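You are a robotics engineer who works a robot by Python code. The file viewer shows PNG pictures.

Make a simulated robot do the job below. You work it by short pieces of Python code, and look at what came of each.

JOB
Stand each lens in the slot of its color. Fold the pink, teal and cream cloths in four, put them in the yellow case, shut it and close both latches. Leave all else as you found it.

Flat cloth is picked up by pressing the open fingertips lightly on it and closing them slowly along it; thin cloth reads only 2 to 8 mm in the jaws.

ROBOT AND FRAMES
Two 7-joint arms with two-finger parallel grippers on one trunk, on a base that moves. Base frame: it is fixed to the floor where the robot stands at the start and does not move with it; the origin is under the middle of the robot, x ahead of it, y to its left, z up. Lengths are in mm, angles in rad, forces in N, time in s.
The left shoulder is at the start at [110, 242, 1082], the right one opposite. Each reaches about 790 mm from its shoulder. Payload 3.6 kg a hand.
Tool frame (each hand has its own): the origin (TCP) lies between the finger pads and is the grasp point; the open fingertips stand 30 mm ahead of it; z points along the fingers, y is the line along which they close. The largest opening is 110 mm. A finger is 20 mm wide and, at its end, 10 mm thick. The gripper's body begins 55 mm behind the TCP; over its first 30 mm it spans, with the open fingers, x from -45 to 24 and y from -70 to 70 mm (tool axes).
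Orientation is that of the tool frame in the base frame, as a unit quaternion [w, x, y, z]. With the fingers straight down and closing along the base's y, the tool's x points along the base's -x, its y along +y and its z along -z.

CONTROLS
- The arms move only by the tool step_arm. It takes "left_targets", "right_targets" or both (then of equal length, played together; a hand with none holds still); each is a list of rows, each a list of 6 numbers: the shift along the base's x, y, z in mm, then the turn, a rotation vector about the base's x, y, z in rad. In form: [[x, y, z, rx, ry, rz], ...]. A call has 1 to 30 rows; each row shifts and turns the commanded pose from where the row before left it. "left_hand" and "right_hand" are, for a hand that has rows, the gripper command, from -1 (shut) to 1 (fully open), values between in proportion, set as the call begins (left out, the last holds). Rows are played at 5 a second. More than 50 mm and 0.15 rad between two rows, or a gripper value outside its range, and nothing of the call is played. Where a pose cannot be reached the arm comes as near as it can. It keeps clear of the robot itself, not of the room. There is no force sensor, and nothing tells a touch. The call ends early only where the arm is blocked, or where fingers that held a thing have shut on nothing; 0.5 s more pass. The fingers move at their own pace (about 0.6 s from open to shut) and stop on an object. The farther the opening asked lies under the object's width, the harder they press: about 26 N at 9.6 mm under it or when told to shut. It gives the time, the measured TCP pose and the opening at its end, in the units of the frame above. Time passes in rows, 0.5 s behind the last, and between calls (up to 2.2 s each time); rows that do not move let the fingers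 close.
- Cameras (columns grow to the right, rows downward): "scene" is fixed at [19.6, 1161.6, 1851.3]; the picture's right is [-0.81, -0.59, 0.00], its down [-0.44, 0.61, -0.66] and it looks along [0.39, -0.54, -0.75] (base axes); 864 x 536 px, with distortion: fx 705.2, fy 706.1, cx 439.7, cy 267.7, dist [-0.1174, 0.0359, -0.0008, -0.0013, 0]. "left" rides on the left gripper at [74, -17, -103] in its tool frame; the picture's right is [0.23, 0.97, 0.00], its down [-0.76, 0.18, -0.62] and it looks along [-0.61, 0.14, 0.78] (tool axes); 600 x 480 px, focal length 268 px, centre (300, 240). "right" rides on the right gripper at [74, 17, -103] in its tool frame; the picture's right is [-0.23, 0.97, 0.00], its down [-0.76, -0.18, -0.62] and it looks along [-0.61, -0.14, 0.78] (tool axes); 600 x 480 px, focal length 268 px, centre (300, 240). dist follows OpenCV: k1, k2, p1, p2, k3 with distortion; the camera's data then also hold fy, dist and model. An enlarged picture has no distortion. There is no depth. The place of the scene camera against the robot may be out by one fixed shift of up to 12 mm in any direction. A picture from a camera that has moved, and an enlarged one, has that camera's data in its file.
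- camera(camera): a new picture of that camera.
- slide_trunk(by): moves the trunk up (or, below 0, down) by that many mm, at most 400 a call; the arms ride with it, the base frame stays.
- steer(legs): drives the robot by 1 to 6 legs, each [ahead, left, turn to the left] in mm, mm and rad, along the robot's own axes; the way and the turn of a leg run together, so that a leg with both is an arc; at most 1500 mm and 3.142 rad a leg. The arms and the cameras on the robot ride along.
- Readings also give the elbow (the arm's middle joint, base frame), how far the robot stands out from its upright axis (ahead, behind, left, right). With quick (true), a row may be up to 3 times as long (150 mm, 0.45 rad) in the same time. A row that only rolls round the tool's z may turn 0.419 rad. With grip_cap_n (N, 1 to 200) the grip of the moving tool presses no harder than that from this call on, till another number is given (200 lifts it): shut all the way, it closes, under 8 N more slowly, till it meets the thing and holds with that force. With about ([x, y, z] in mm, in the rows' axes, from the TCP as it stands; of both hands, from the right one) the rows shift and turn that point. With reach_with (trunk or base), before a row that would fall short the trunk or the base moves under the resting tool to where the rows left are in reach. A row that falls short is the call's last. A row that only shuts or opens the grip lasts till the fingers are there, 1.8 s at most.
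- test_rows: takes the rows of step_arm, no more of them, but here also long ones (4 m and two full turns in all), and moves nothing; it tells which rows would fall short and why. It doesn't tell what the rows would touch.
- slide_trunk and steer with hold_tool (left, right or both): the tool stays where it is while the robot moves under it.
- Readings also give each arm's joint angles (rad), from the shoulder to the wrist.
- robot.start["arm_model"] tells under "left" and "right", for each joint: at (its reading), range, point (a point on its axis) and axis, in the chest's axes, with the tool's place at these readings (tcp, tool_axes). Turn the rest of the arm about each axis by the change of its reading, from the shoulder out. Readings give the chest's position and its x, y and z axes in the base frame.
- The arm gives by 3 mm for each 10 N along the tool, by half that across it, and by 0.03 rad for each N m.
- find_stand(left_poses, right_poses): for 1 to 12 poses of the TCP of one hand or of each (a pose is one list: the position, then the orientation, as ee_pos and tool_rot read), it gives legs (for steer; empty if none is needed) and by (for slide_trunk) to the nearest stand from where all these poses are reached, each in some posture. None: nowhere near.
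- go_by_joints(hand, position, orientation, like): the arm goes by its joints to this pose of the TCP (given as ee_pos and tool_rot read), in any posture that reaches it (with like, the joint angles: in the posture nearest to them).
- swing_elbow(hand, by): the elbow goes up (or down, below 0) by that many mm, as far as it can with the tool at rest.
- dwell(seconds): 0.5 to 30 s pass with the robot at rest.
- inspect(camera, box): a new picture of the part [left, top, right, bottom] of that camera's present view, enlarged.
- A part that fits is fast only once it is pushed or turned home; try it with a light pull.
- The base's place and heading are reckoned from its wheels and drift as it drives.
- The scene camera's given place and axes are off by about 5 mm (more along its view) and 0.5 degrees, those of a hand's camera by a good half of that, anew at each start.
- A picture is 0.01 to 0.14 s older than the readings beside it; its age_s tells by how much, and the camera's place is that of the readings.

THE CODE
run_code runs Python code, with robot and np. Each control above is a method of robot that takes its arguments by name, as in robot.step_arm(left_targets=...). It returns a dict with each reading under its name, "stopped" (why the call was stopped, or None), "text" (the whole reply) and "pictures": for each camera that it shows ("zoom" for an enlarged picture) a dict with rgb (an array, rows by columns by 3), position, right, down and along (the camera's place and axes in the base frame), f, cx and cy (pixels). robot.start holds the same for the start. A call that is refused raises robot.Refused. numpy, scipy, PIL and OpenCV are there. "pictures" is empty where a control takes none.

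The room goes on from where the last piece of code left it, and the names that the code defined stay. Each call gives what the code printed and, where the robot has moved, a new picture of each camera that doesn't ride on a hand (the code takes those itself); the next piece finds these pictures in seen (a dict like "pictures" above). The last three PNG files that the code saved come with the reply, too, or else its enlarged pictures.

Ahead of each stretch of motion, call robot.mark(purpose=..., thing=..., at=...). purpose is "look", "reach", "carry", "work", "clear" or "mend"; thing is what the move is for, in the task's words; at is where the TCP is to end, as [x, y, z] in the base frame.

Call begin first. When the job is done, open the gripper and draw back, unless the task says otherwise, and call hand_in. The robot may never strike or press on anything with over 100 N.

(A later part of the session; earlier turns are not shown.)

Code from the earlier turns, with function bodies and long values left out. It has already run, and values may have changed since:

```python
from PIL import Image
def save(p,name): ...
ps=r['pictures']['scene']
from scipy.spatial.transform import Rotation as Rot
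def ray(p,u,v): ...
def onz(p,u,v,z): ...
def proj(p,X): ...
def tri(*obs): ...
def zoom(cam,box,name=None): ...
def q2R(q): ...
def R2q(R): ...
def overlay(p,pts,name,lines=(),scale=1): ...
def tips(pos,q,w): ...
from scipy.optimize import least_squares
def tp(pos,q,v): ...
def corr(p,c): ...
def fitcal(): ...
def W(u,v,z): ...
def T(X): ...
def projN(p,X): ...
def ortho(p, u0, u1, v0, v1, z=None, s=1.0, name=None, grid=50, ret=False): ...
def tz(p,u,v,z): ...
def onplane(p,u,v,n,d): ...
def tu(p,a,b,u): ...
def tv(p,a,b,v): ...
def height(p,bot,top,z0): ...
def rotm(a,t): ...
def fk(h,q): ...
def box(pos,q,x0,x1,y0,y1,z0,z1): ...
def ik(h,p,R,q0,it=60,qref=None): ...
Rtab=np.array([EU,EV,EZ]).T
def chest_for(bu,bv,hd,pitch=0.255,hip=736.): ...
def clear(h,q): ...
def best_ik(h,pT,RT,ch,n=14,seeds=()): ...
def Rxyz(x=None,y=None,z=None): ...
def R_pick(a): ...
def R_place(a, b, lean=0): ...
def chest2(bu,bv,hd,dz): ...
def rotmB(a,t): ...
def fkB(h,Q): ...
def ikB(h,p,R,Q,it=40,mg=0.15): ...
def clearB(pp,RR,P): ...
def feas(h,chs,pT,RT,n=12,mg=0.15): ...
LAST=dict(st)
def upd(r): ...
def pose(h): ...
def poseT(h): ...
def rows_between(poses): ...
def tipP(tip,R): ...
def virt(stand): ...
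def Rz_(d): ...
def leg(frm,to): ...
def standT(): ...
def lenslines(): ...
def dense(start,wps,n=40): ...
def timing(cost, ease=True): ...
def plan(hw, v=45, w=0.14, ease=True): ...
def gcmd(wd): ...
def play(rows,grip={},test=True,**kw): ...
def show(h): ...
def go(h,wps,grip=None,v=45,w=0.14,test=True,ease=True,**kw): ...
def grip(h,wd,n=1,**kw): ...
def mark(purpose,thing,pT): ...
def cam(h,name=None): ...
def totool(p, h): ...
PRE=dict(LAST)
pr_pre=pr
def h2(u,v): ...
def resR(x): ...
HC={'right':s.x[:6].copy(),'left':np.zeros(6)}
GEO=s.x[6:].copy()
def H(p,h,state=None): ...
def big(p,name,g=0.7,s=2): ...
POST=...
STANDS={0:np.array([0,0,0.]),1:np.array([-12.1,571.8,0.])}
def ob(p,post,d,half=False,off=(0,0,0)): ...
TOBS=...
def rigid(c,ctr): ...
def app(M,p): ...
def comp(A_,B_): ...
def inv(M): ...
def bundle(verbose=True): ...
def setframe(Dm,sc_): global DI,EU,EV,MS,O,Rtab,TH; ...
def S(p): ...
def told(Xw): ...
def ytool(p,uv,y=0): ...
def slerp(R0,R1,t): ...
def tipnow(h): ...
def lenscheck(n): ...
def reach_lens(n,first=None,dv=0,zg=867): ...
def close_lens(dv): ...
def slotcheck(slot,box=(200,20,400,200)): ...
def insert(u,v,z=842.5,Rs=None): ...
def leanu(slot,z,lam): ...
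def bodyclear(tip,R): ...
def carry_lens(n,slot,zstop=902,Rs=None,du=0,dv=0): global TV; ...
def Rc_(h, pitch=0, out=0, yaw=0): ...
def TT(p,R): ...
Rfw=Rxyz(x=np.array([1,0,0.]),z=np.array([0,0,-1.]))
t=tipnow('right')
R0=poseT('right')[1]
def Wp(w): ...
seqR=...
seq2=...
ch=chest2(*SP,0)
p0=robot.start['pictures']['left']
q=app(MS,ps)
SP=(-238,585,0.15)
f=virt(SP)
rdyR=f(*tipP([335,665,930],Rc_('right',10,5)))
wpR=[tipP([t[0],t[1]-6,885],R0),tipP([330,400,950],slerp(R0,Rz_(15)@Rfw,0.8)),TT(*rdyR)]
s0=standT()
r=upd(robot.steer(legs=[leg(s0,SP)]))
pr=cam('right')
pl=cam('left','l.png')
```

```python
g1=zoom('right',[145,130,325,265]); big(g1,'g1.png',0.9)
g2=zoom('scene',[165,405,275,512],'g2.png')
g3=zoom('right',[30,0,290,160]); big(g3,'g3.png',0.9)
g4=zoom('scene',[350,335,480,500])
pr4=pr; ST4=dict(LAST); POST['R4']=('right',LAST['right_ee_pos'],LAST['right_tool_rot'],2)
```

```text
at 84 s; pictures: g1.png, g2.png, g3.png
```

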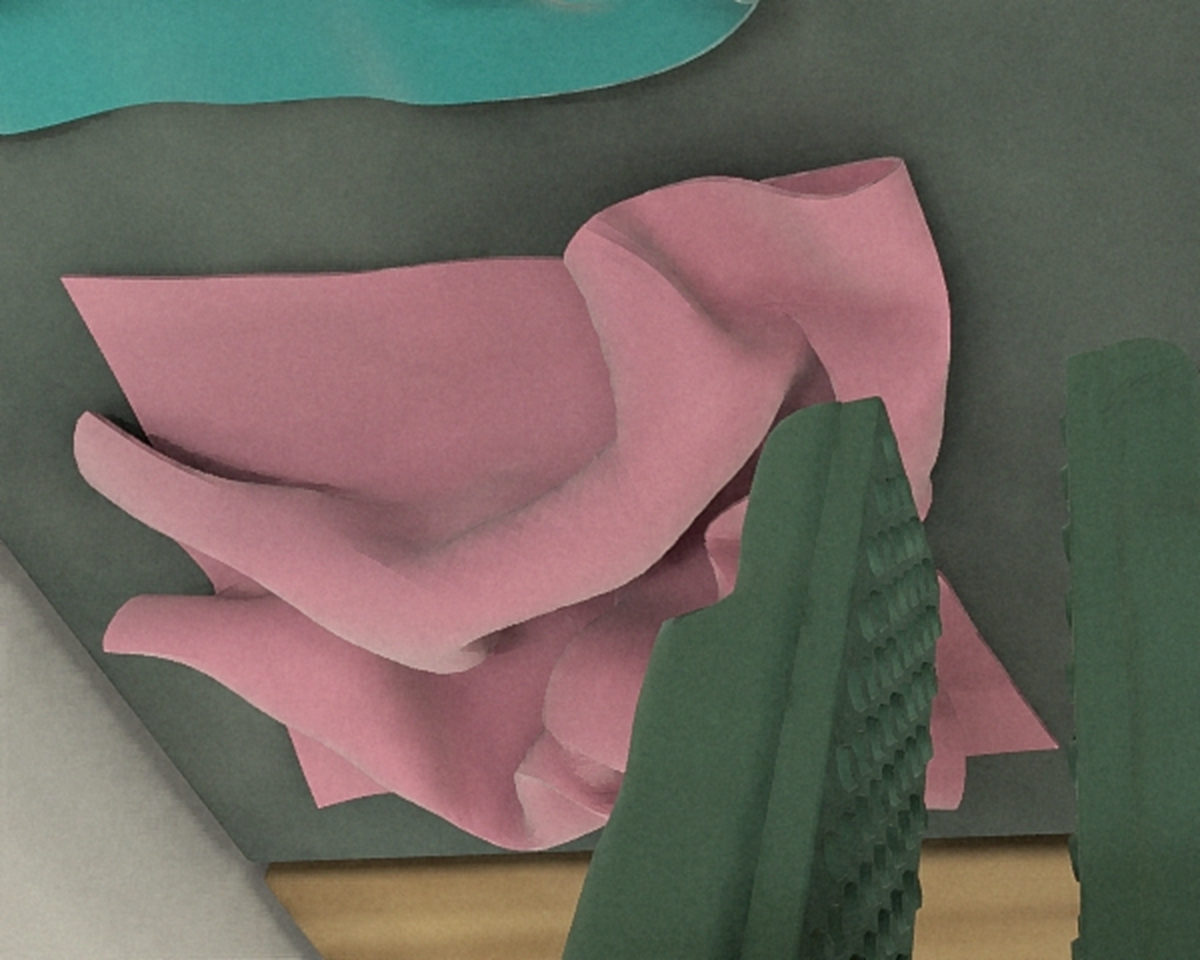

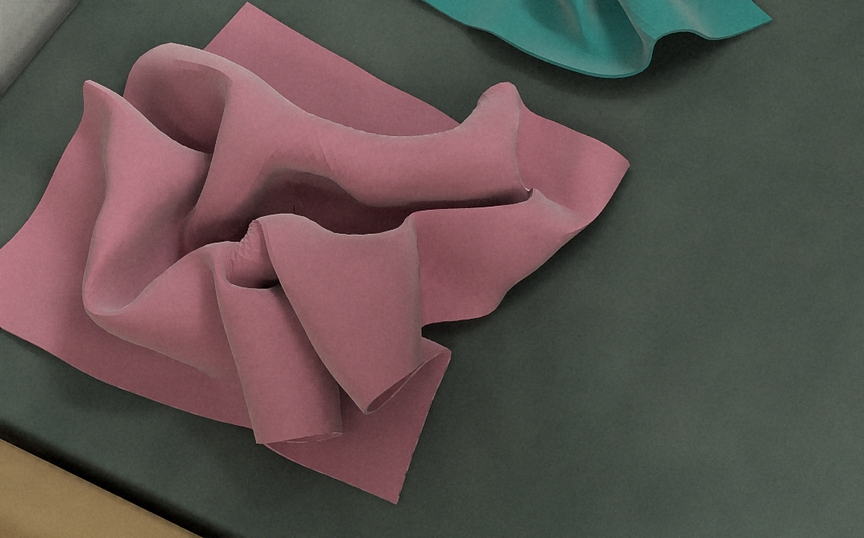

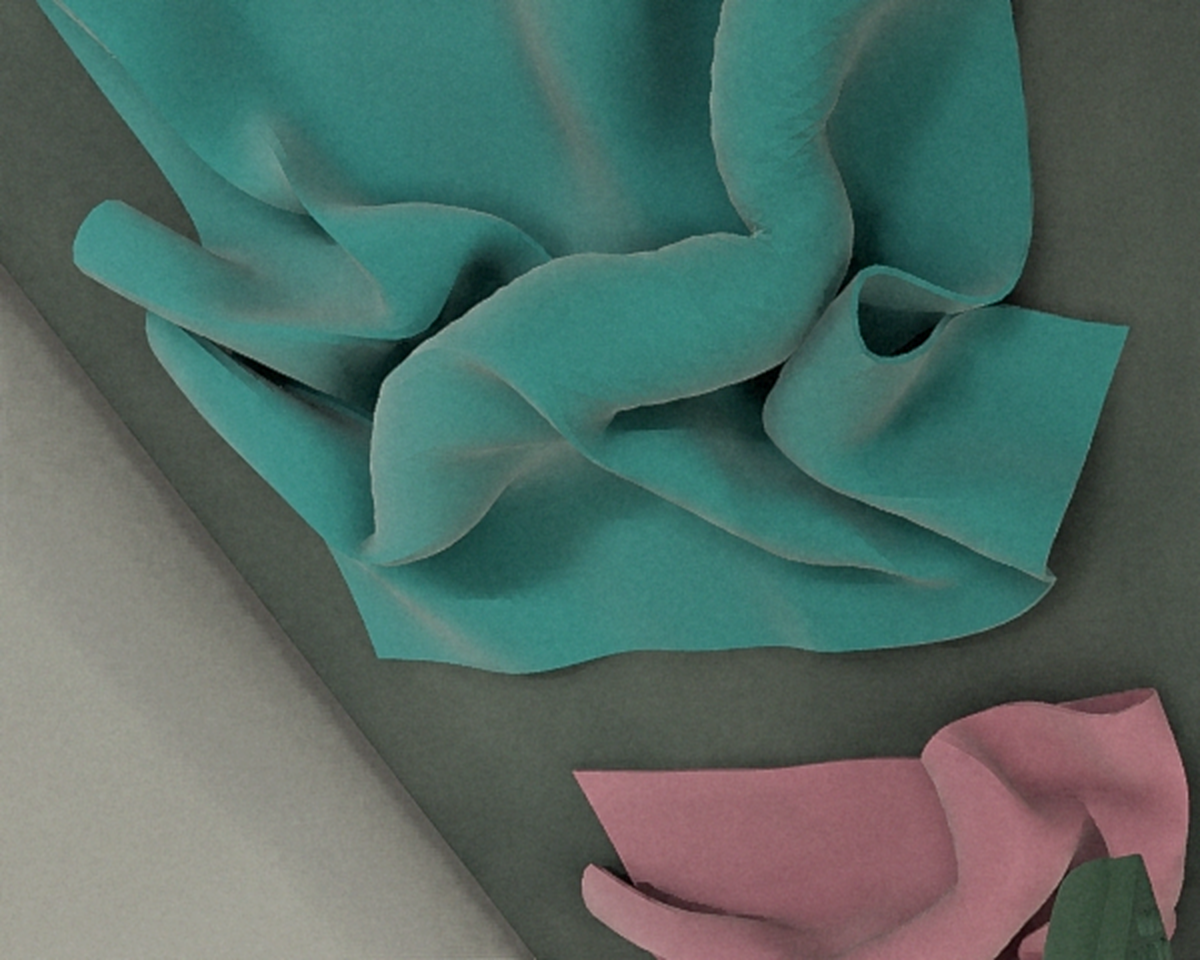

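```python
g5=zoom('scene',[115,390,270,515]); g6=zoom('scene',[170,330,320,430],'g6.png'); g7=zoom('scene',[345,430,425,500],'g7.png'); g8=zoom('right',[460,20,600,135]); big(g8,'g8.png',1)
ob(g5,None,dict(pkFL=(142,313),pkFR=(394,64),pkNL=(521,489)))
ob(g1,'R4',dict(pkFR=(62,277),pkNL=(1058,747),pkFL=(318,808)),True)
ob(g2,None,dict(tlNL=(772,18))); ob(g3,'R4',dict(tlNL=(1129,326)),True)
```

```text
at 84 s; pictures: g6.png, g7.png, g8.png
```

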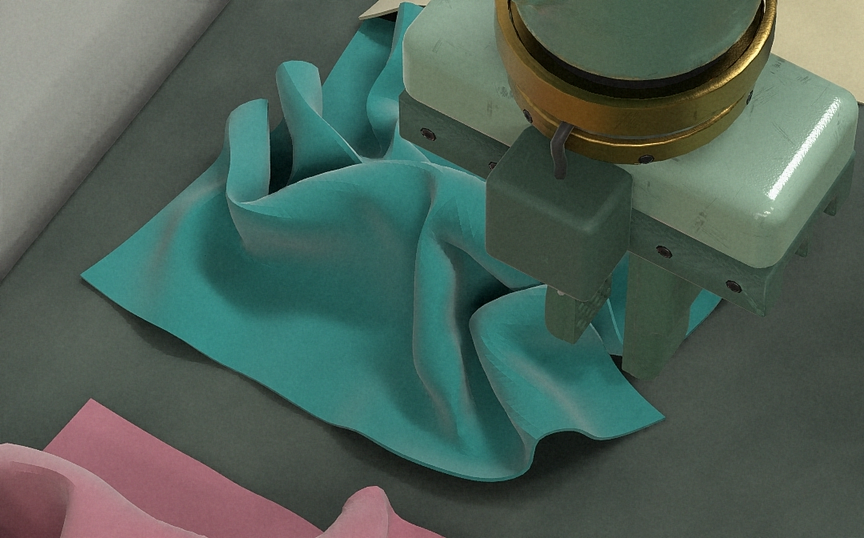

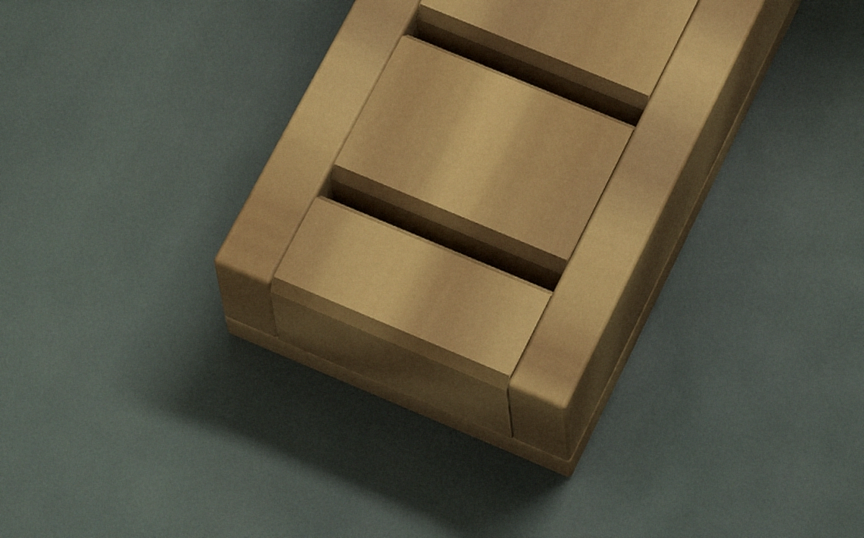

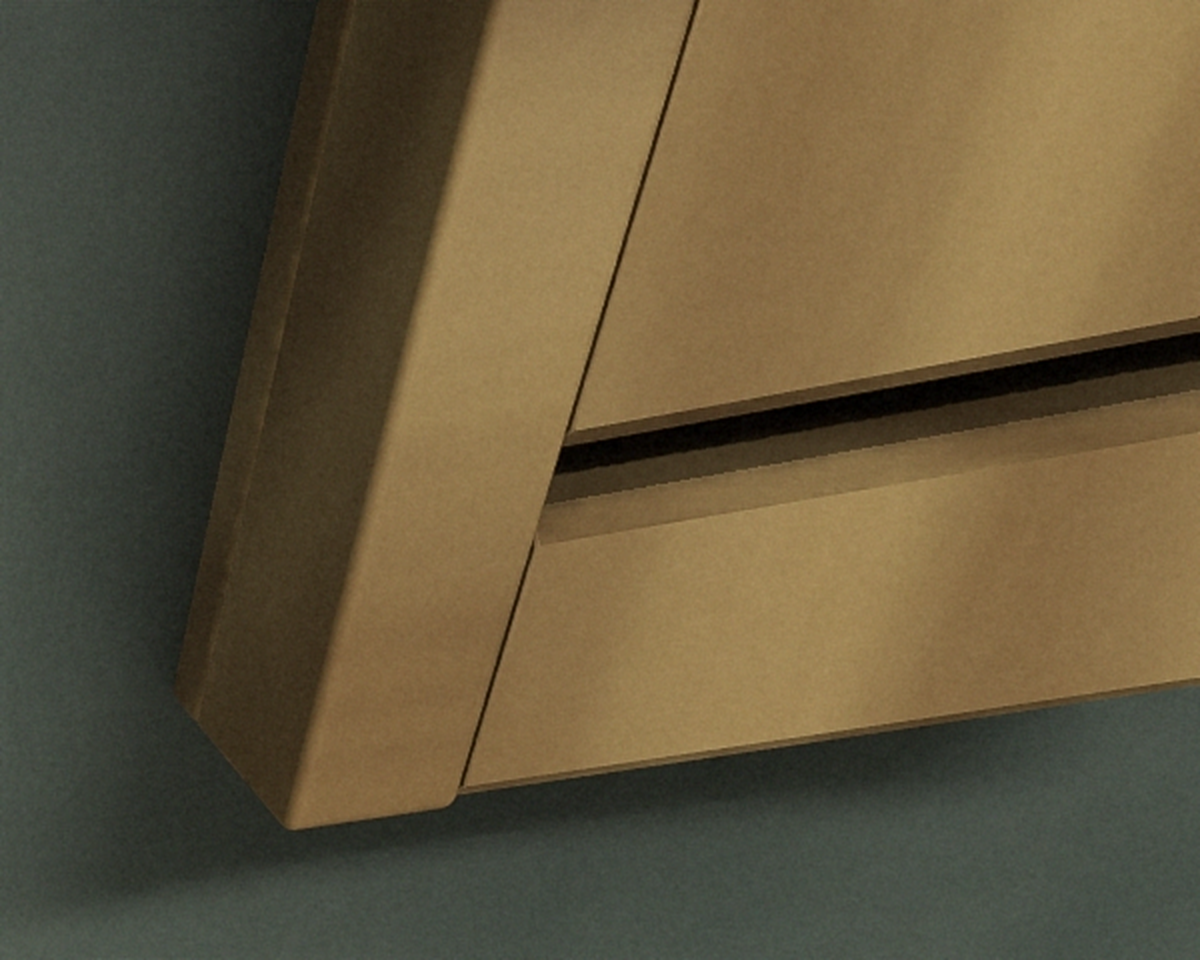

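```python
ob(g6,None,dict(tlFL=(80,275))); ob(g3,'R4',dict(tlFL=(378,657)),True)
ob(g7,None,dict(k2t=(215,262),k2_=(228,333),k2a=(334,163),k2b=(320,196))); ob(g8,'R4',dict(k2t=(288,830),k2_=(175,690),k2a=(570,432),k2b=(540,545)),True)
TOBS+=[(g6,'R4',(428,134),[-23.2,-45.4,-62.8]),(g6,'R4',(664,251),[-23.2,24.9,-62.8]),(g6,'R4',(734,287),[-23.2,45.4,-62.8])]
sc,zt,D,M,raw,X=bundle()
setframe(D[2],sc); ZT=zt
for k in X:
    if k[:2] in('pk','tl','k2'): print(k,told(X[k]))
def HT(p,h,key,state):   # hand picture corrected into the present map frame
    return app(DI,app(M[key],H(p,h,state)))
qa=HT(g1,'right','R4',ST4); qb=S(g2)
for n,a,b in (('pleatA far end',(85,415),(165,44)),('pleatB far end',(120,602),(88,80)),('nearR fold',(900,158),(630,163)),('right pleat tip',(590,218),(505,85))):
    Xp,e=tri((qa,*h2(*a)),(qb,*b)); print(n,T(Xp),e)
print('back edge',tz(qa,*h2(255,862),800),tz(qa,*h2(0,545),800),tz(HT(pr4,'right','R4',ST4),*h2(0,42),800))
print(standT())
```

```text
cost 37.86605514371544 103 max 3.195149547535898 124 116
SC [  6.55   2.1  -21.3 ] [-0.31  4.98  2.43] zt 798.9061922954089
1 [ 4.4  -1.34] -0.6292121468174373
2 [ 4.06 -3.54] -0.23033030835221255
R0 [-1.31  0.9  -2.45] [0.09 0.02 0.25]
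L0 [ 0.25 -0.87  0.52] [0. 0. 0.]
R1 [-1.22  0.06 -0.88] [-0.21  0.68 -0.  ]
R2 [-0.13  1.25  0.52] [ 0.23 -0.02 -0.31]
R3 [ 1.57 -1.37  2.63] [ 0.36 -0.28  0.16]
R4 [ 0.2  -0.17  1.77] [-0.39 -0.11  0.05]
k2_ [207.84 677.99 798.88]
k2a [195.49 649.74 833.07]
k2b [195.05 657.63 833.02]
k2t [207.82 678.42 832.31]
pkFL [556.16 820.55 804.16]
pkFR [537.9  691.72 799.91]
pkNL [384.34 818.41 799.1 ]
tlFL [569.14 656.04 801.24]
tlNL [367.13 624.11 801.11]
pleatA far end [551.18 717.64 802.15] [1.3, 1.3]
pleatB far end [552.   746.46 822.28] [2.5, 2.5]
nearR fold [381.01 691.08 802.49] [0.0, 0.0]
right pleat tip [428.75 688.19 814.6 ] [1.1, 1.1]
back edge [587.79 841.62 800.  ] [591.34 745.63 800.  ] [594.15 543.64 800.  ]
[-238.57  585.02    0.14]
at 84 s; pictures: none, as the robot has not moved
```

```python
a=ortho(HT(pr4,'right','R4',ST4),360,640,660,880,z=800,s=2.6,grid=20); b=ortho(S(g5),360,640,660,880,z=800,s=2.6,grid=20)
a2=ortho(qa,360,640,660,880,z=800,s=2.6,grid=20)
def side(ims,name):
    I=Image.new('RGB',(sum(i.width for i in ims),max(i.height for i in ims))); x=0
    for i in ims: I.paste(i,(x,0)); x+=i.width
    I.save(name)
side([a2,b],'o.png'); print(T(qa['position']),T(qb['position']))
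```

```text
[ 294.52  579.62 1051.86] [ -96.41 1068.03 1830.  ]
at 84 s; pictures: o.png
```

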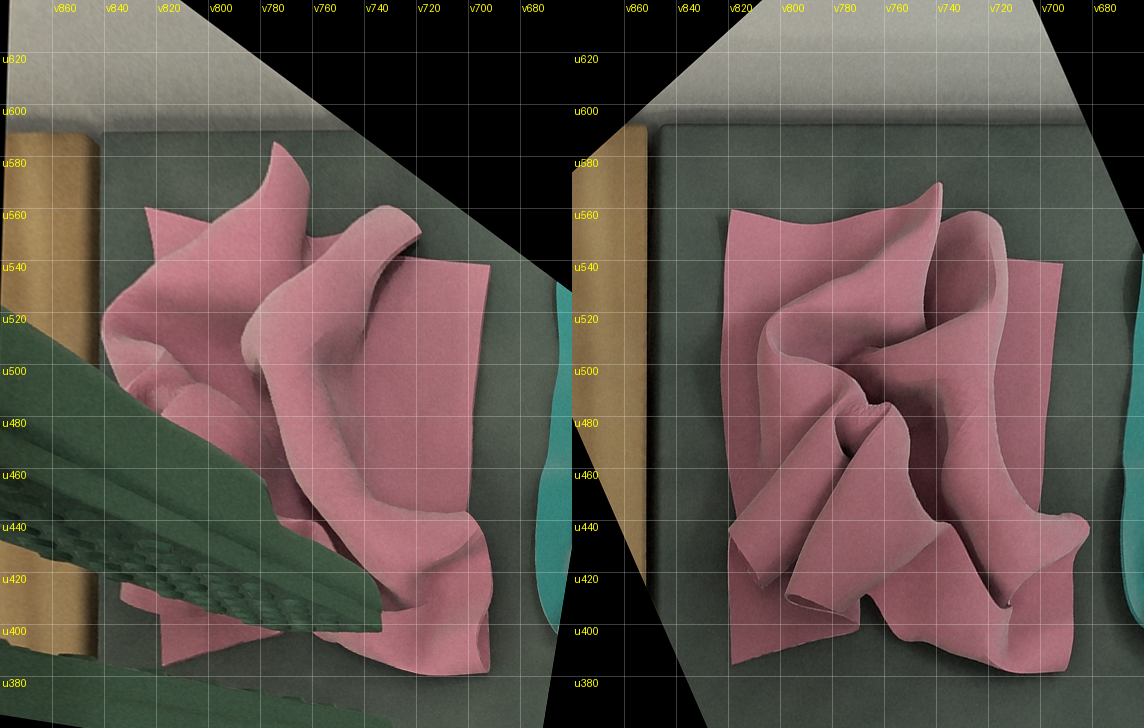

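```python
zt1=zoom('scene',[470,270,700,536],'t1.png')
Rch=np.array(LAST['chest axes']).T; pch=np.array(LAST['chest position'])
L=[]
for xx in (120,140,160):
    L.append([pch+Rch@np.array([xx,0,z]) for z in (-320,0)])
L.append([W(0,300,800),W(0,850,800)])
overlay(S(zt1),[],'t1.png',L)
Rch=np.array(PRE['chest axes']).T; pch=np.array(PRE['chest position'])
q=H(pr_pre,'right',PRE)
def posq(tip,R):
    p,R_=tipP(tip,R); return [float(x) for x in W(*p)]+R2q(Rtab@R_)
r=robot.find_stand(left_poses=[posq([531,808,799],Rc_('left',0,6))],right_poses=[posq([513,704,799],Rc_('right',0,6))]); print(r['text'])
r=robot.test_rows(right_targets=rows_between([pose('right'),Wp(tipP([513,704,830],Rc_('right',0,6))),Wp(tipP([513,704,799],Rc_('right',0,6)))])); print(r['text'])
```

```text
legs: None
by: None
right hand would fall short: row 1, 2 (row 1: the arm is stretched; short by 84.0 mm and 0.07 rad; no clear posture reaches the last pose from here; it does with the base 100.0 mm ahead and 0.0 to the left and the trunk moved by -150.0; with reach_with the robot looks for a place from which the rows are in reach)
at 84 s; pictures: scene, t1.png
```

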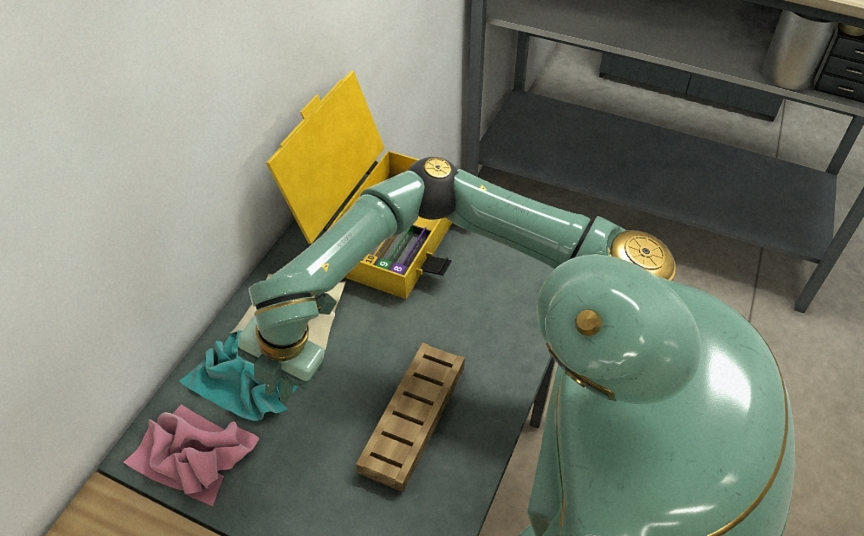

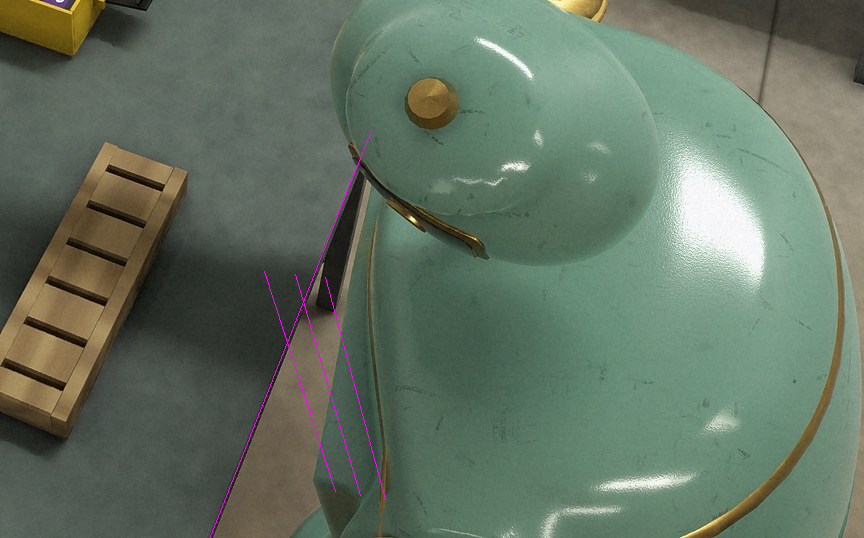

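```python
pL,RL_=tipP([365,825,915],Rc_('left',5,6))
mark('reach','pink cloth',pL)
r=upd(robot.go_by_joints(hand='left',position=[float(x) for x in W(*pL)],orientation=R2q(Rtab@RL_),like=[2.2,0.44,-2.05,1.42,-1.58,1.43,1.91]))
print(r['stopped']); show('left'); show('right')
pl=cam('left'); big(pl,'l.png',1)
```

```text
Traceback (most recent call last):
  File "code58", line 4, in <module>
    r=upd(robot.go_by_joints(hand='left',position=[float(x) for x in W(*pL)],orientation=R2q(Rtab@RL_),like=[2.2,0.44,-2.05,1.42,-1.58,1.43,1.91]))
          ~~~~~~~~~~~~~~~~~~^^^^^^^^^^^^^^^^^^^^^^^^^^^^^^^^^^^^^^^^^^^^^^^^^^^^^^^^^^^^^^^^^^^^^^^^^^^^^^^^^^^^^^^^^^^^^^^^^^^^^^^^^^^^^^^^^^^^^^
Refused: it found no way there; nothing moved
at 84 s; pictures: scene
```

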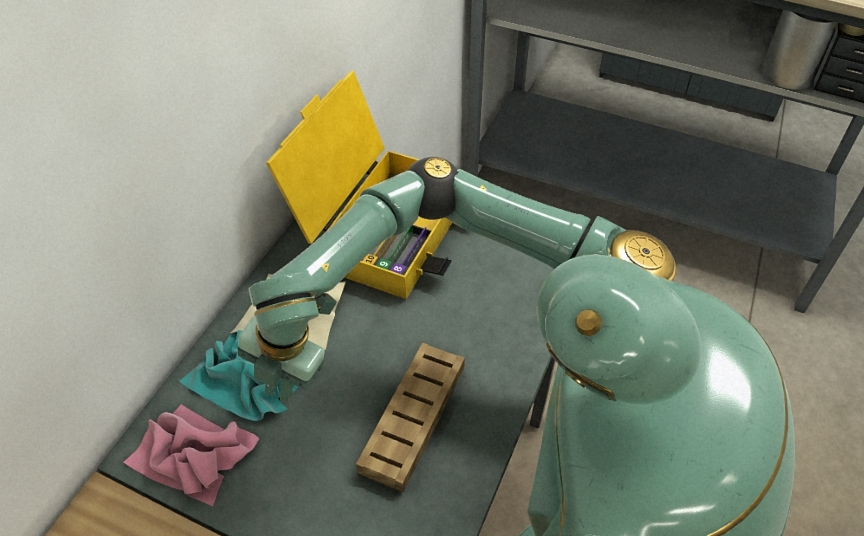

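```python
def chestT(): return T(LAST['chest position']),Rtab.T@np.array(LAST['chest axes']).T
ch=chestT(); q0=np.array(LAST['left_joint angles'])
def jpath(h,qa_,qb_,n=30):
    Q=qa_+(qb_-qa_)*np.linspace(0,1,n)[:,None]; pp,RR,P,A_=fkB(h,Q); Pw=pp@ch[1].T+ch[0]
    d=Pw[-1]-Pw[0]; tt=np.clip((Pw-Pw[0])@d/(d@d),0,1); dev=np.linalg.norm(Pw-Pw[0]-tt[:,None]*d,axis=1)
    return dev.max(),min(Pw[0,2],Pw[-1,2])-Pw[:,2].min(),clearB(pp,RR,P).min(),Pw
out=[]
for tip,R in (([365,825,915],Rc_('left',5,6)),([365,860,1000],Rc_('left',25,10)),([400,900,1050],Rc_('left',45,10)),([400,950,1100],Rc_('left',60,10)),([300,1000,1150],Rc_('left',60,30)),([450,900,1150],Rc_('left',80,0)),([250,1100,1150],Rc_('left',50,50))):
    p,R=tipP(tip,R); ok,Q=feas('left',[ch],p,R,200,0.1); Q=Q[0][ok[0]]
    Q=Q[(Q[:,2]<-0.5)&(Q[:,0]>0.5)]
    for sg in (1,-1):
        c=[(jpath('left',q0,q)[:3],q) for q in Q if np.sign(q[5])==sg]
        if c:
            c.sort(key=lambda t:t[0][0]+3*max(0,t[0][1]-50)); print(tip,sg,np.array(c[0][0]),c[0][1])
```

```text
[365, 825, 915] 1 [410.42   0.   175.73] [ 1.63  0.43 -1.06  1.31 -2.65  2.26  1.39]
[365, 825, 915] -1 [581.33   0.   220.29] [ 1.44  0.27 -0.66  1.31  2.15 -2.76  0.15]
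[365, 860, 1000] 1 [371.17   0.   169.6 ] [ 1.58  0.61 -0.82  1.62 -2.67  2.15  1.45]
[365, 860, 1000] -1 [543.46   0.   248.01] [ 1.45  0.47 -0.57  1.62  1.98 -2.45 -0.08]
[400, 900, 1050] 1 [371.81   0.   187.6 ] [ 1.48  0.67 -0.63  1.71 -2.71  1.87  1.46]
[400, 900, 1050] -1 [528.89   0.   264.78] [ 1.46  0.65 -0.6   1.7   1.62 -1.91 -0.49]
[400, 950, 1100] 1 [375.28   0.   199.65] [ 1.41  0.81 -0.53  1.78 -2.58  1.58  1.49]
[400, 950, 1100] -1 [506.52   0.   278.73] [ 1.41  0.8  -0.52  1.78  1.5  -1.59 -0.72]
[300, 1000, 1150] 1 [375.88   0.   219.6 ] [ 1.46  1.23 -0.54  1.72 -1.69  1.39  1.19]
[300, 1000, 1150] -1 [501.13   0.   278.73] [ 1.44  1.22 -0.52  1.72  2.24 -1.4  -1.15]
[450, 900, 1150] -1 [476.81   0.   244.07] [ 1.37  0.55 -0.54  1.82  0.85 -1.43 -0.62]
[250, 1100, 1150] 1 [344.03   0.   278.73] [ 1.63  1.12 -0.51  1.03 -1.81  2.23  0.41]
[250, 1100, 1150] -1 [611.21   0.   278.73] [ 2.77  1.17 -2.45  1.03 -2.75 -1.82 -1.77]
at 84 s; pictures: none, as the robot has not moved
```

```python
pL,RL_=tipP([365,825,915],Rc_('left',5,6))
qg,ok=ik('left',ch[1].T@(pL-ch[0]),ch[1].T@RL_,[2.1,0.45,-1.9,1.3,-1.7,1.5,1.9]); print(qg,ok)
from scipy.interpolate import CubicSpline
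def jposes(h,Qs,n=22):
    cs=CubicSpline(np.linspace(0,1,len(Qs)),np.array(Qs),bc_type='natural'); Q=cs(np.linspace(0,1,n+1))[1:]
    pp,RR,P,A_=fkB(h,Q); return [(ch[1]@p+ch[0],ch[1]@R) for p,R in zip(pp,RR)],P[:,3]@ch[1].T+ch[0]
after=[tipP([403,806,800],Rc_('left',0,5)),tipP([250,830,1060],Rc_('left',25,5)),tipP([370,830,930],Rc_('left',10)),tipP([250,830,800],Rc_('left'))]
CAND={}
for i,mid in enumerate(([1.5,0.9,-0.1,0.8,-0.5,1.8,0.7],[1.3,0.9,-0.1,1.2,-0.5,1.5,0.7],[1.2,0.9,-0.1,1.6,-0.5,1.4,0.7],[2.05,0.5,-0.3,1.65,-0.55,1.8,0.85],[1.6,0.9,-0.1,0.4,-0.5,1.8,0.7],[1.5,0.9,0,1.2,-0.5,0.8,0.7])):
    wp,el=jposes('left',[q0,mid,qg]); wp[-1]=(pL,RL_); CAND[i]=wp
    r=robot.test_rows(left_targets=rows_between([pose('left')]+[Wp(w) for w in wp+after]))
    P_=np.array([w[0] for w in wp]); print(i,r['text'][:150],'| zmin',P_[:,2].min().round(),'zmax',P_[:,2].max().round(),'mid',P_[10].round(),'elbow zmin',el[:,2].min().round())
```

```text
[ 2.13  0.47 -1.92  1.31 -1.68  1.57  1.72] True
0 every row is in reach | zmin 945.0 zmax 1362.0 mid [ 161. 1194. 1333.] elbow zmin 1046.0
1 every row is in reach | zmin 945.0 zmax 1383.0 mid [ 200. 1093. 1317.] elbow zmin 1007.0
2 every row is in reach | zmin 943.0 zmax 1373.0 mid [ 158.  973. 1308.] elbow zmin 989.0
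3 left hand would fall short: row 18, 19, 20, 21, 22, 23, 24, 25, 26 (row 18: the arm would meet the other arm; short by 49.0 mm and 0.175 rad; another  | zmin 945.0 zmax 1414.0 mid [ -76.  831. 1414.] elbow zmin 1145.0
4 every row is in reach | zmin 945.0 zmax 1325.0 mid [ 174. 1295. 1291.] elbow zmin 1066.0
5 every row is in reach | zmin 945.0 zmax 1475.0 mid [ 195. 1177. 1437.] elbow zmin 1047.0
at 84 s; pictures: scene
```

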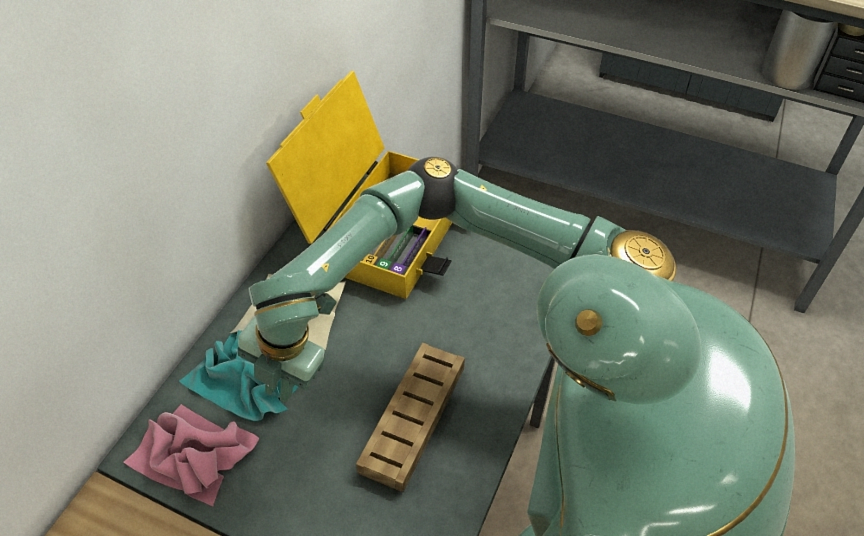

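```python
wp=CAND[1]; print(np.array([w[0] for w in wp]).round()[::3])
mark('reach','pink cloth',pL)
go('left',wp,grip=28,v=48,w=0.145); show('right')
pl=cam('left'); big(pl,'l.png',1)
```

```text
[[-247. 1195. 1040.]
 [-270. 1187. 1226.]
 [-105. 1164. 1370.]
 [ 133. 1118. 1353.]
 [ 302. 1023. 1230.]
 [ 369.  891. 1101.]
 [ 368.  802.  997.]
 [ 362.  828.  945.]]
left t 95.0 tcp [361.4 826.8 945.3] tip [363.9 823.6 915.6] w 28.6 q [ 2.04  0.49 -1.77  1.31 -1.84  1.68  1.71] elbow [  98.  999. 1139.] chest z 1086.4
   err [-1.  -1.3  0.6] [-0.18  0.24  0.17]
right t 95.0 tcp [329.7 658.6 959. ] tip [334.9 661.2 929.6] w 13.8 q [ 2.01  0.22 -1.62  1.46 -2.09  1.77  2.41] elbow [ 215.  365. 1137.] chest z 1086.4
at 95 s; pictures: scene, l.png
```

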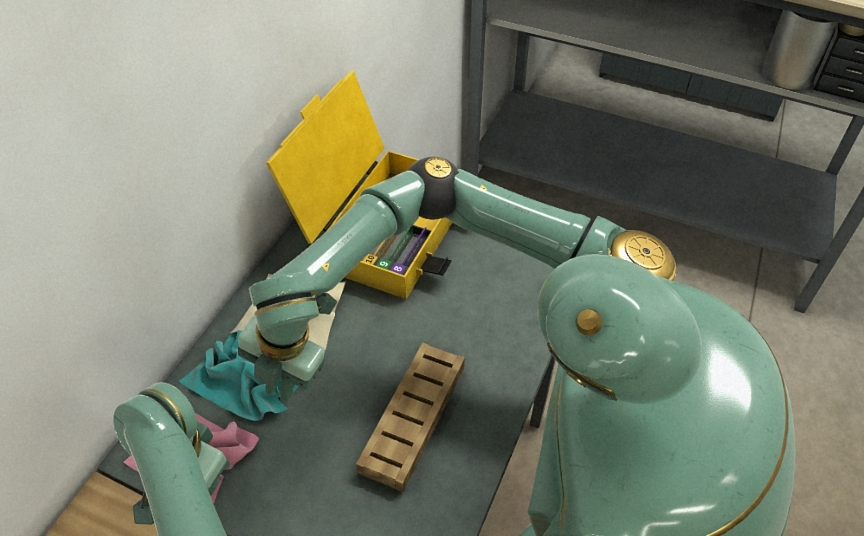

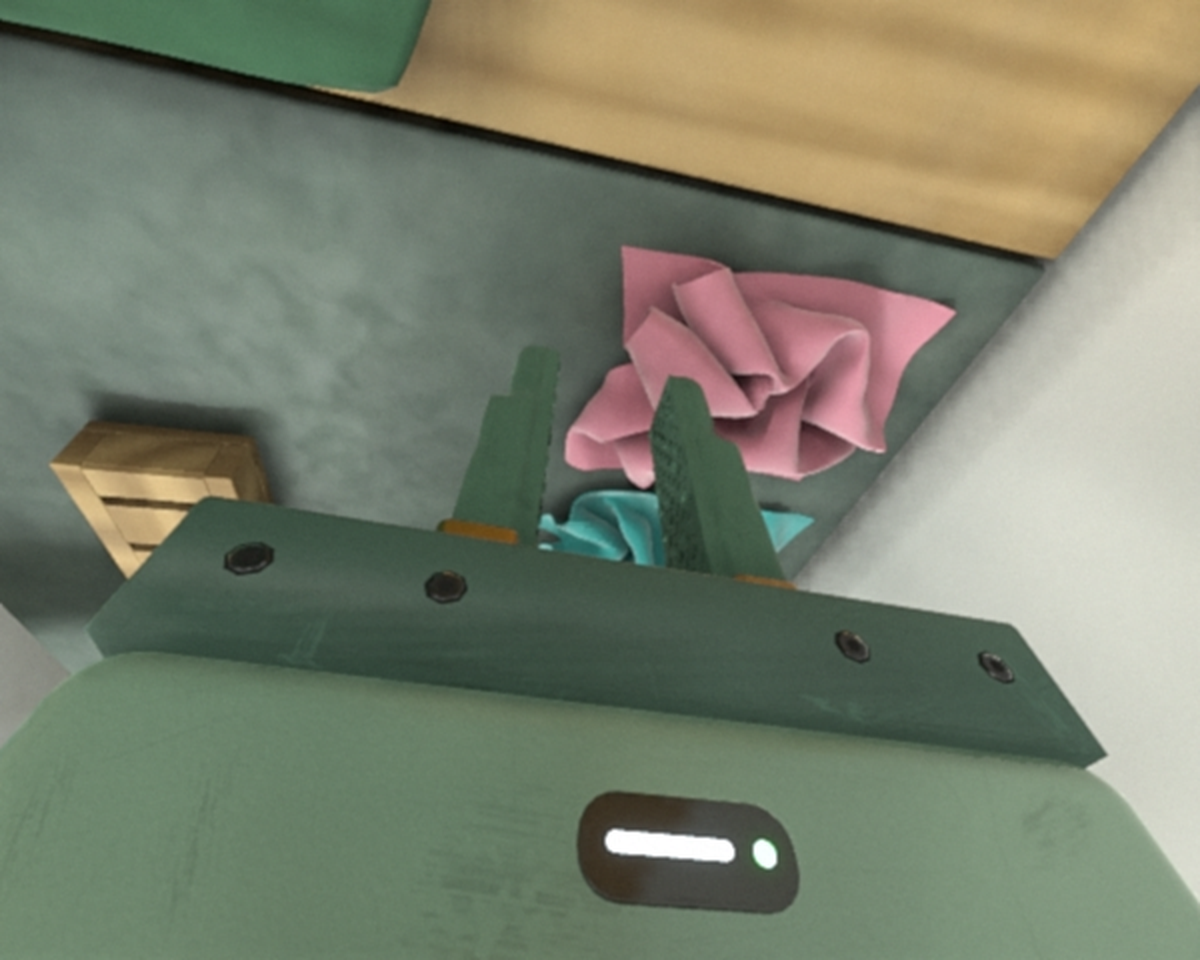

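```python
k1=zoom('left',[225,160,375,280]); big(k1,'k1.png',0.8)
k2=zoom('left',[270,100,490,260]); big(k2,'k2.png',1)
k3=zoom('left',[10,190,250,350]); big(k3,'k3.png',0.8)
ST5=dict(LAST); POST['L5']=('left',LAST['left_ee_pos'],LAST['left_tool_rot'],2); pl5=pl
```

```text
at 95 s; pictures: k1.png, k2.png, k3.png
```

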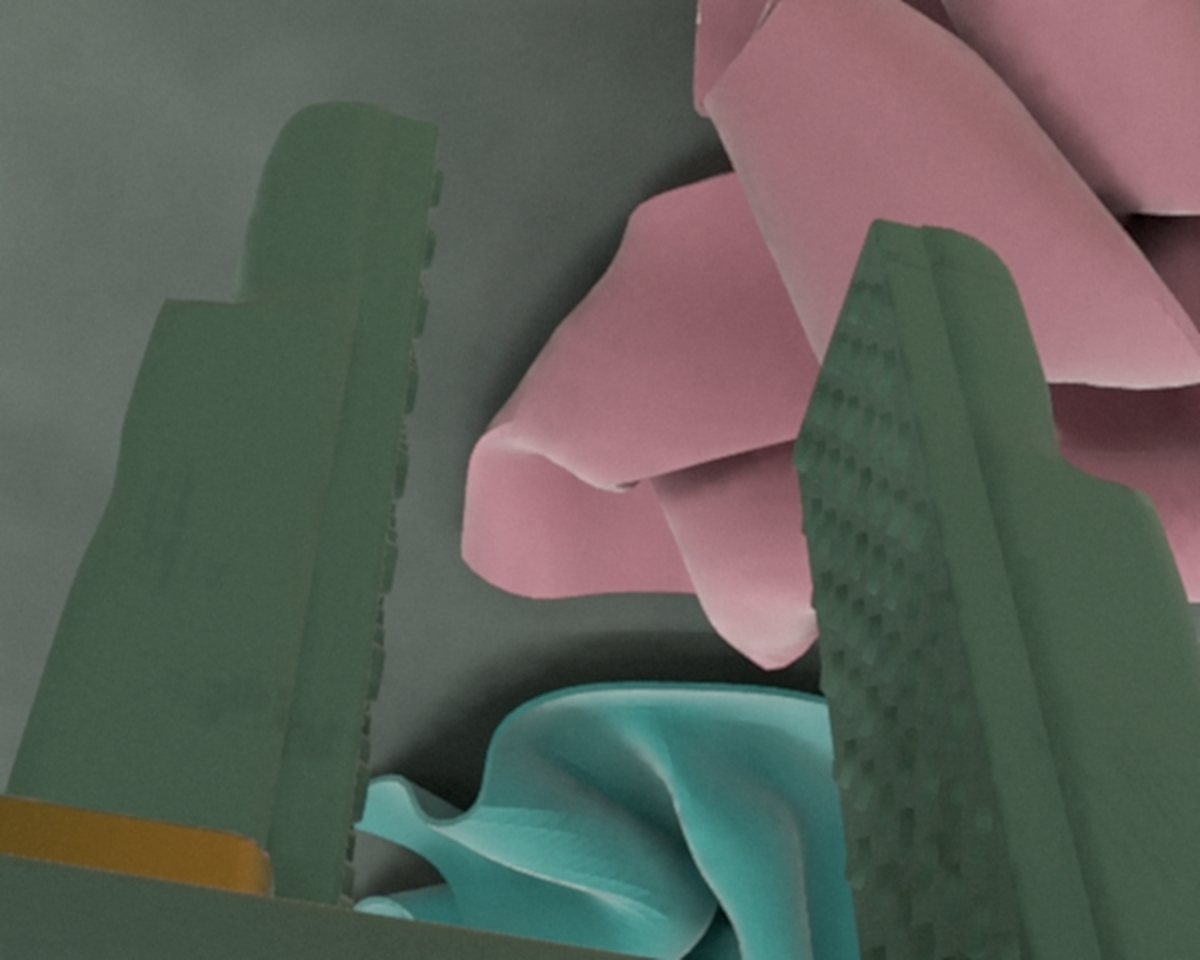

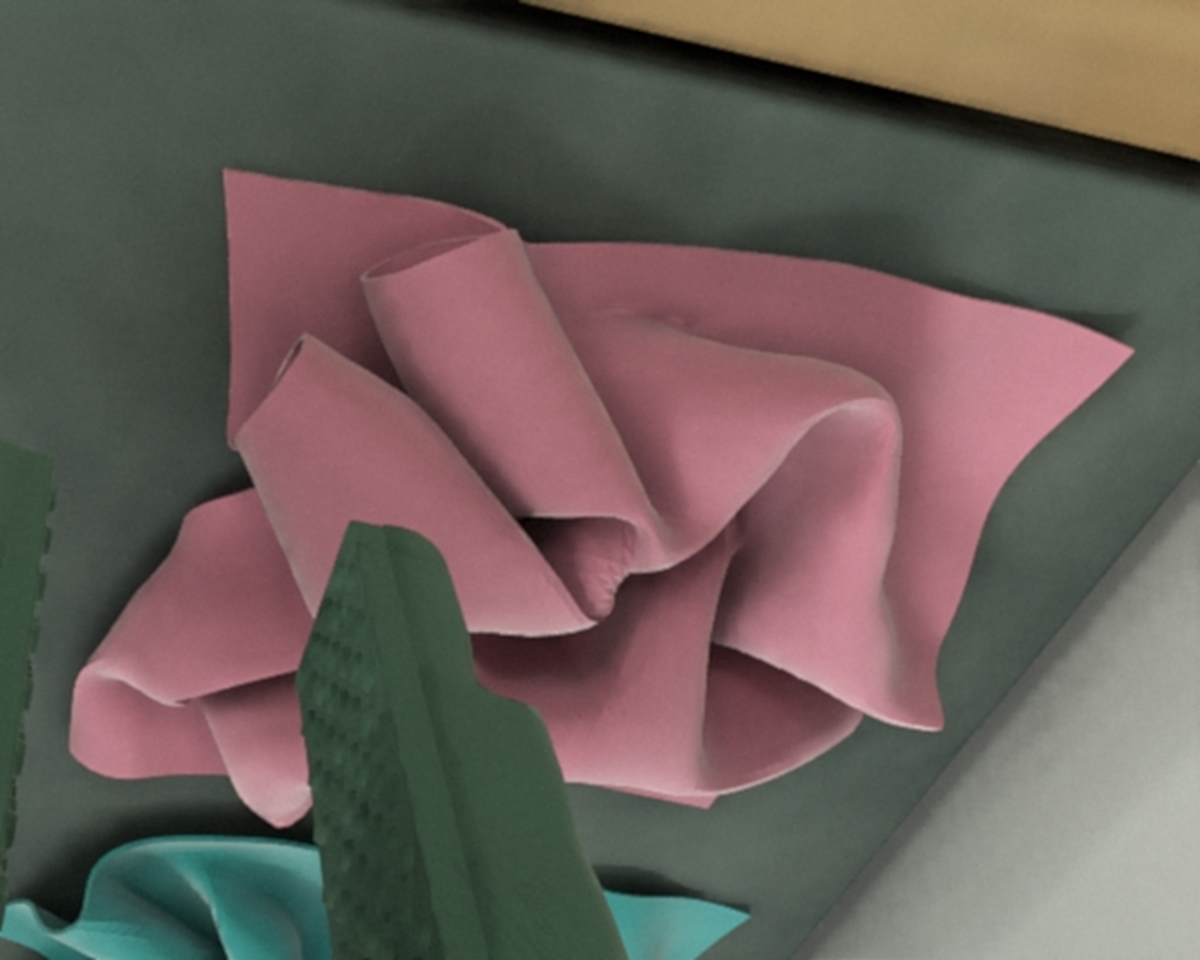

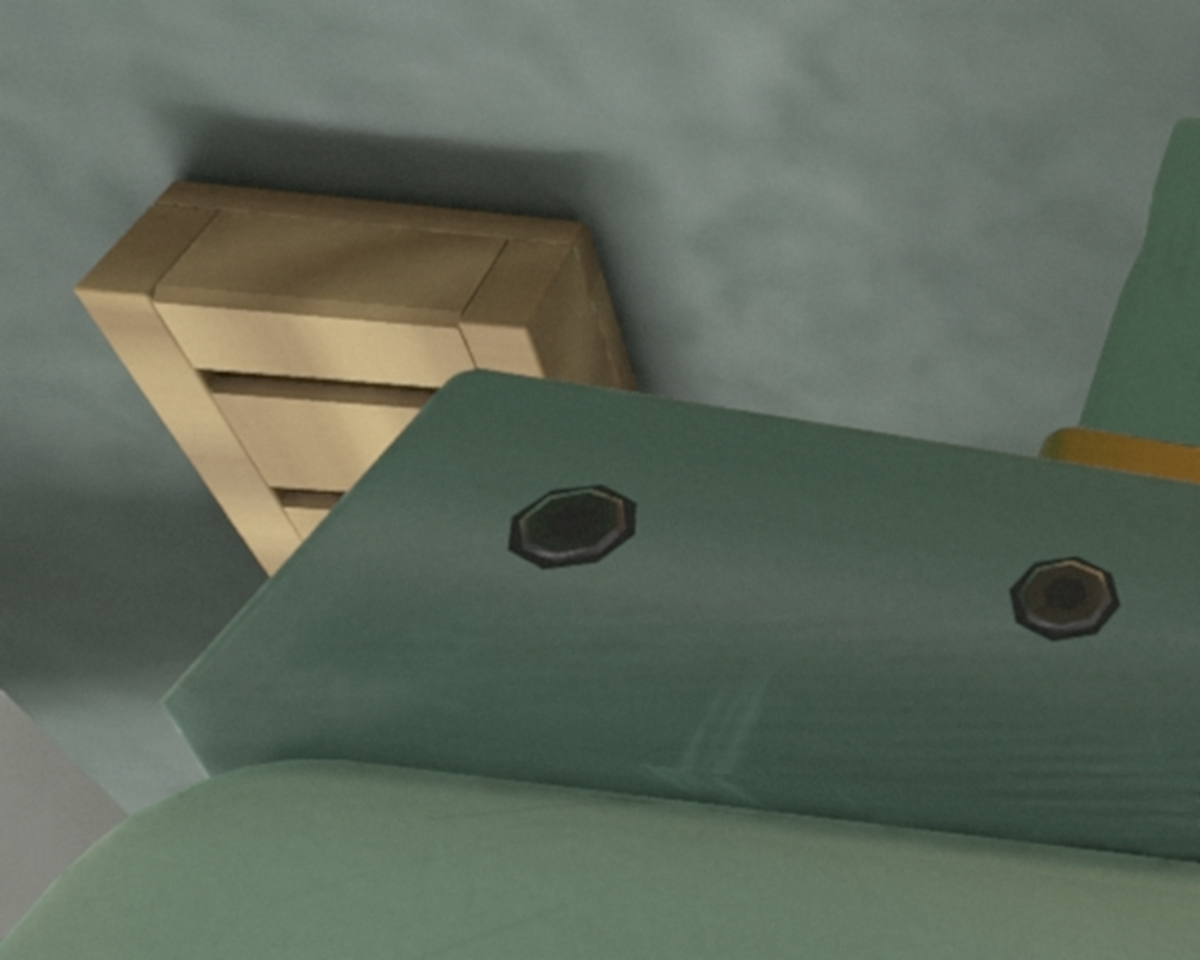

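```python
k1t,k3t,plt_=[totool(c,'left') for c in (k1,k3,pl5)]; wd=ST5['left_width']
a,b,zs_,xs,cc,z1_,e,px,pz=GEO
def resL(c):
    r=[]
    def pt(p,uv,X,s):
        q=corr(p,c); d=(np.array(X)-q['position'])@q['along']; r.extend((proj(q,X)-uv)*d/q['f']/s)
    y=wd/2+e
    pt(k1t,h2(437,126),[px,-y,pz],.25); pt(k1t,h2(876,219),[px,y,pz],.25); pt(k1t,h2(795,455),[-px,y,pz],.5)
    pt(k3t,h2(572,522),[xs,-a,zs_],.2); pt(k3t,h2(1064,594),[xs,-b,zs_],.2); pt(k3t,h2(162,701),[xs-.7,-cc,z1_],.3)
    pt(plt_,h2(853,645),[xs,b,zs_],.4); pt(plt_,h2(996,666),[xs,a,zs_],.4); pt(plt_,h2(1106,756),[xs-.7,cc,z1_],.4)
    return np.r_[r,c[:3]/2.5,c[3:]/0.005]
s=least_squares(resL,np.zeros(6),x_scale=[1,1,1,.002,.002,.002]); print(s.x[:3],s.x[3:]*1000,s.fun); HC['left']=s.x.copy()
ob(k2,'L5',dict(pkNL=(224,170),pkFL=(1135,351),pkFR=(708,808),tlFL=(750,916)),True)
ob(k3,'L5',dict(k2t=(528,327),k2_=(581,221),k3t=(75,290),k3_=(177,181)),True); ob(g7,None,dict(k3t=(568,407),k3_=(571,476)))
sc,zt,D,M,raw,X=bundle(); setframe(D[2],sc); ZT=zt
for k in X:
    if k[:2] in('pk','tl','k2','k3'): print(k,told(X[k]))
qa=HT(g1,'right','R4',ST4); qb=S(g2); qc=HT(k2,'left','L5',ST5)
for n,a_,b_ in (('pleat1 near',(362,278),(343,433)),('pleat1 far',(516,231),(257,443)),('pleat2 tip',(304,334),(367,413)),('near edge turn',(230,442),(451,352)),('fold kink',(186,517),(495,314)),('ridge R',(186,703),(533,190))):
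    Xp,e_=tri((qc,*h2(*a_)),(qb,*b_)); print(n,T(Xp),e_)
side([ortho(qc,360,600,660,860,z=799,s=3,grid=20),ortho(S(g5),360,600,660,860,z=799,s=3,grid=20)],'o.png')
```

```text
[-1.82 -2.41 -0.27] [ 2.12 -1.56  0.04] [ 0.67  0.33 -0.85  0.24 -0.08 -1.17 -0.1   0.05  0.02  0.09  0.03 -0.19 -0.14  0.2   0.05  0.23  0.39 -0.36 -0.73 -0.96 -0.11  0.42 -0.31  0.01]
cost 42.726223163019334 118 max 3.1860984000522565 134 126
SC [  7.47   2.22 -21.19] [-0.69  6.27  2.56] zt 799.4378990273435
1 [ 4.09 -1.29] -0.6301912406956294
2 [3.01 1.09] -0.7295587044226461
R0 [-1.23  0.87 -2.38] [0.08 0.07 0.28]
L0 [ 0.15 -1.08  0.63] [0.   0.01 0.01]
R1 [-1.03 -0.   -0.73] [-0.22  0.74  0.  ]
R2 [-0.2   1.24  0.61] [ 0.22  0.   -0.29]
R3 [ 1.44 -1.29  2.44] [ 0.35 -0.25  0.15]
R4 [-0.68 -0.39  1.25] [-0.46  0.05  0.32]
L5 [0.82 0.44 0.27] [ 0.13 -0.51 -0.29]
k2_ [206.96 678.23 799.39]
k2a [194.98 649.84 833.37]
k2b [194.55 657.72 833.29]
k2t [207.6  678.32 832.16]
k3_ [128.88 677.5  799.46]
k3t [128.48 677.26 832.38]
pkFL [556.71 820.06 802.07]
pkFR [538.54 691.11 797.59]
pkNL [384.34 818.35 797.74]
tlFL [569.82 655.17 798.56]
tlNL [366.63 623.77 800.16]
pleat1 near [410.82 807.47 803.39] [0.2, 0.2]
pleat1 far [431.9  821.79 807.31] [0.1, 0.1]
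pleat2 tip [399.7  803.41 819.46] [0.5, 0.5]
near edge turn [397.87 769.77 798.21] [0.2, 0.2]
fold kink [392.85 752.83 798.62] [0.5, 0.5]
ridge R [400.94 715.01 809.96] [0.1, 0.1]
at 95 s; pictures: o.png
```

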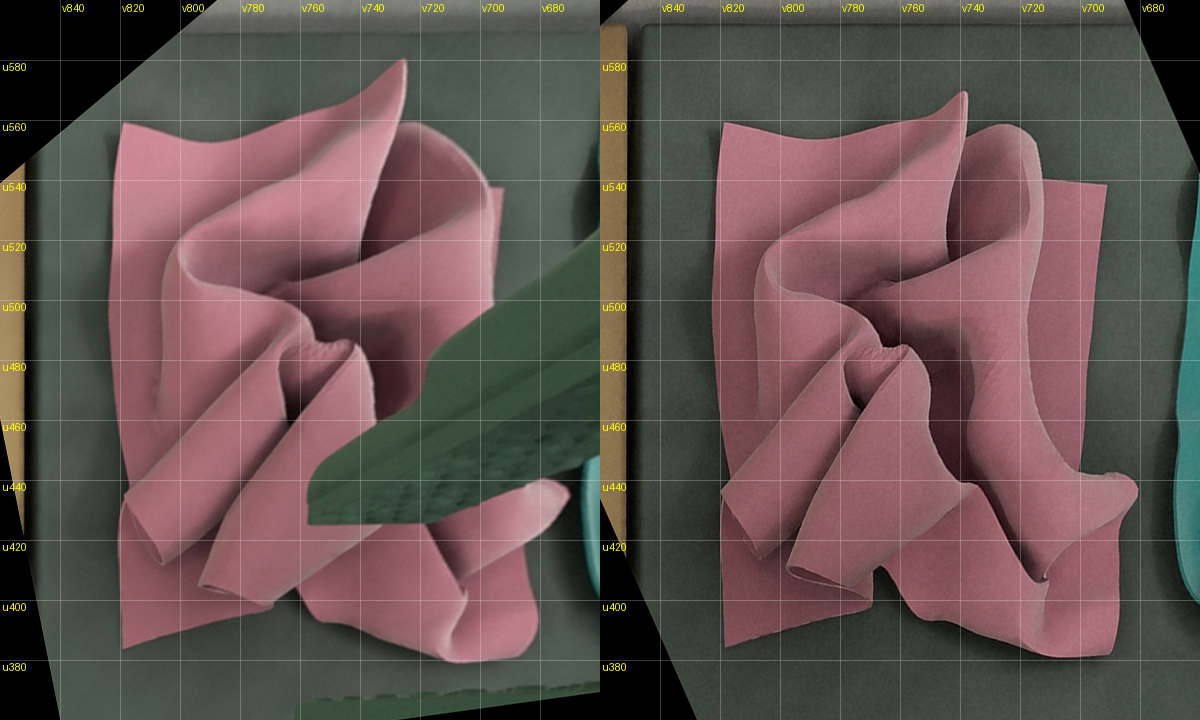

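```python
def go2(wl,wr,gl=None,gr=None,v=45,w=0.14,test=True,ease=True,**kw):
    g={}
    if gl is not None: g['left']=gl
    if gr is not None: g['right']=gr
    r=play(plan({'left':wl,'right':wr},v,w,ease),g,test,**kw)
    for h,wp in (('left',wl),('right',wr)):
        show(h); p,R=poseT(h); print('   err',(p-wp[-1][0]).round(1),np.degrees(Rot.from_matrix(R@wp[-1][1].T).as_rotvec()).round(2))
    return r
RLp=Rc_('left',0,0); RRp=Rc_('right',0,14)
mark('reach','pink cloth',[398,702,828])
go2([tipP([402,819,850],RLp),tipP([405,816,812],RLp)],[tipP([392,692,850],RRp),tipP([396,701,816],RRp)],gl=28,gr=34,v=35)
pl=cam('left'); big(pl,'l.png',1); pr=cam('right'); big(pr,'r.png',1)
```

```text
left t 96.8 tcp [404.7 815.7 842. ] tip [404.7 815.8 812. ] w 28.6 q [ 1.85  0.22 -1.86  0.87 -1.86  1.65  1.56] elbow [ 141.  924. 1083.] chest z 1086.4
   err [-0.3 -0.3  0. ] [ 0.09  0.07 -0.36]
right t 96.8 tcp [396. 694. 845.] tip [396.  701.3 815.9] w 34.0 q [ 1.72  0.03 -1.57  0.86 -1.97  1.55  2.07] elbow [ 210.  426. 1050.] chest z 1086.4
   err [ 0.   0.3 -0.1] [-0.    0.09 -0.16]
at 97 s; pictures: scene, l.png, r.png
```

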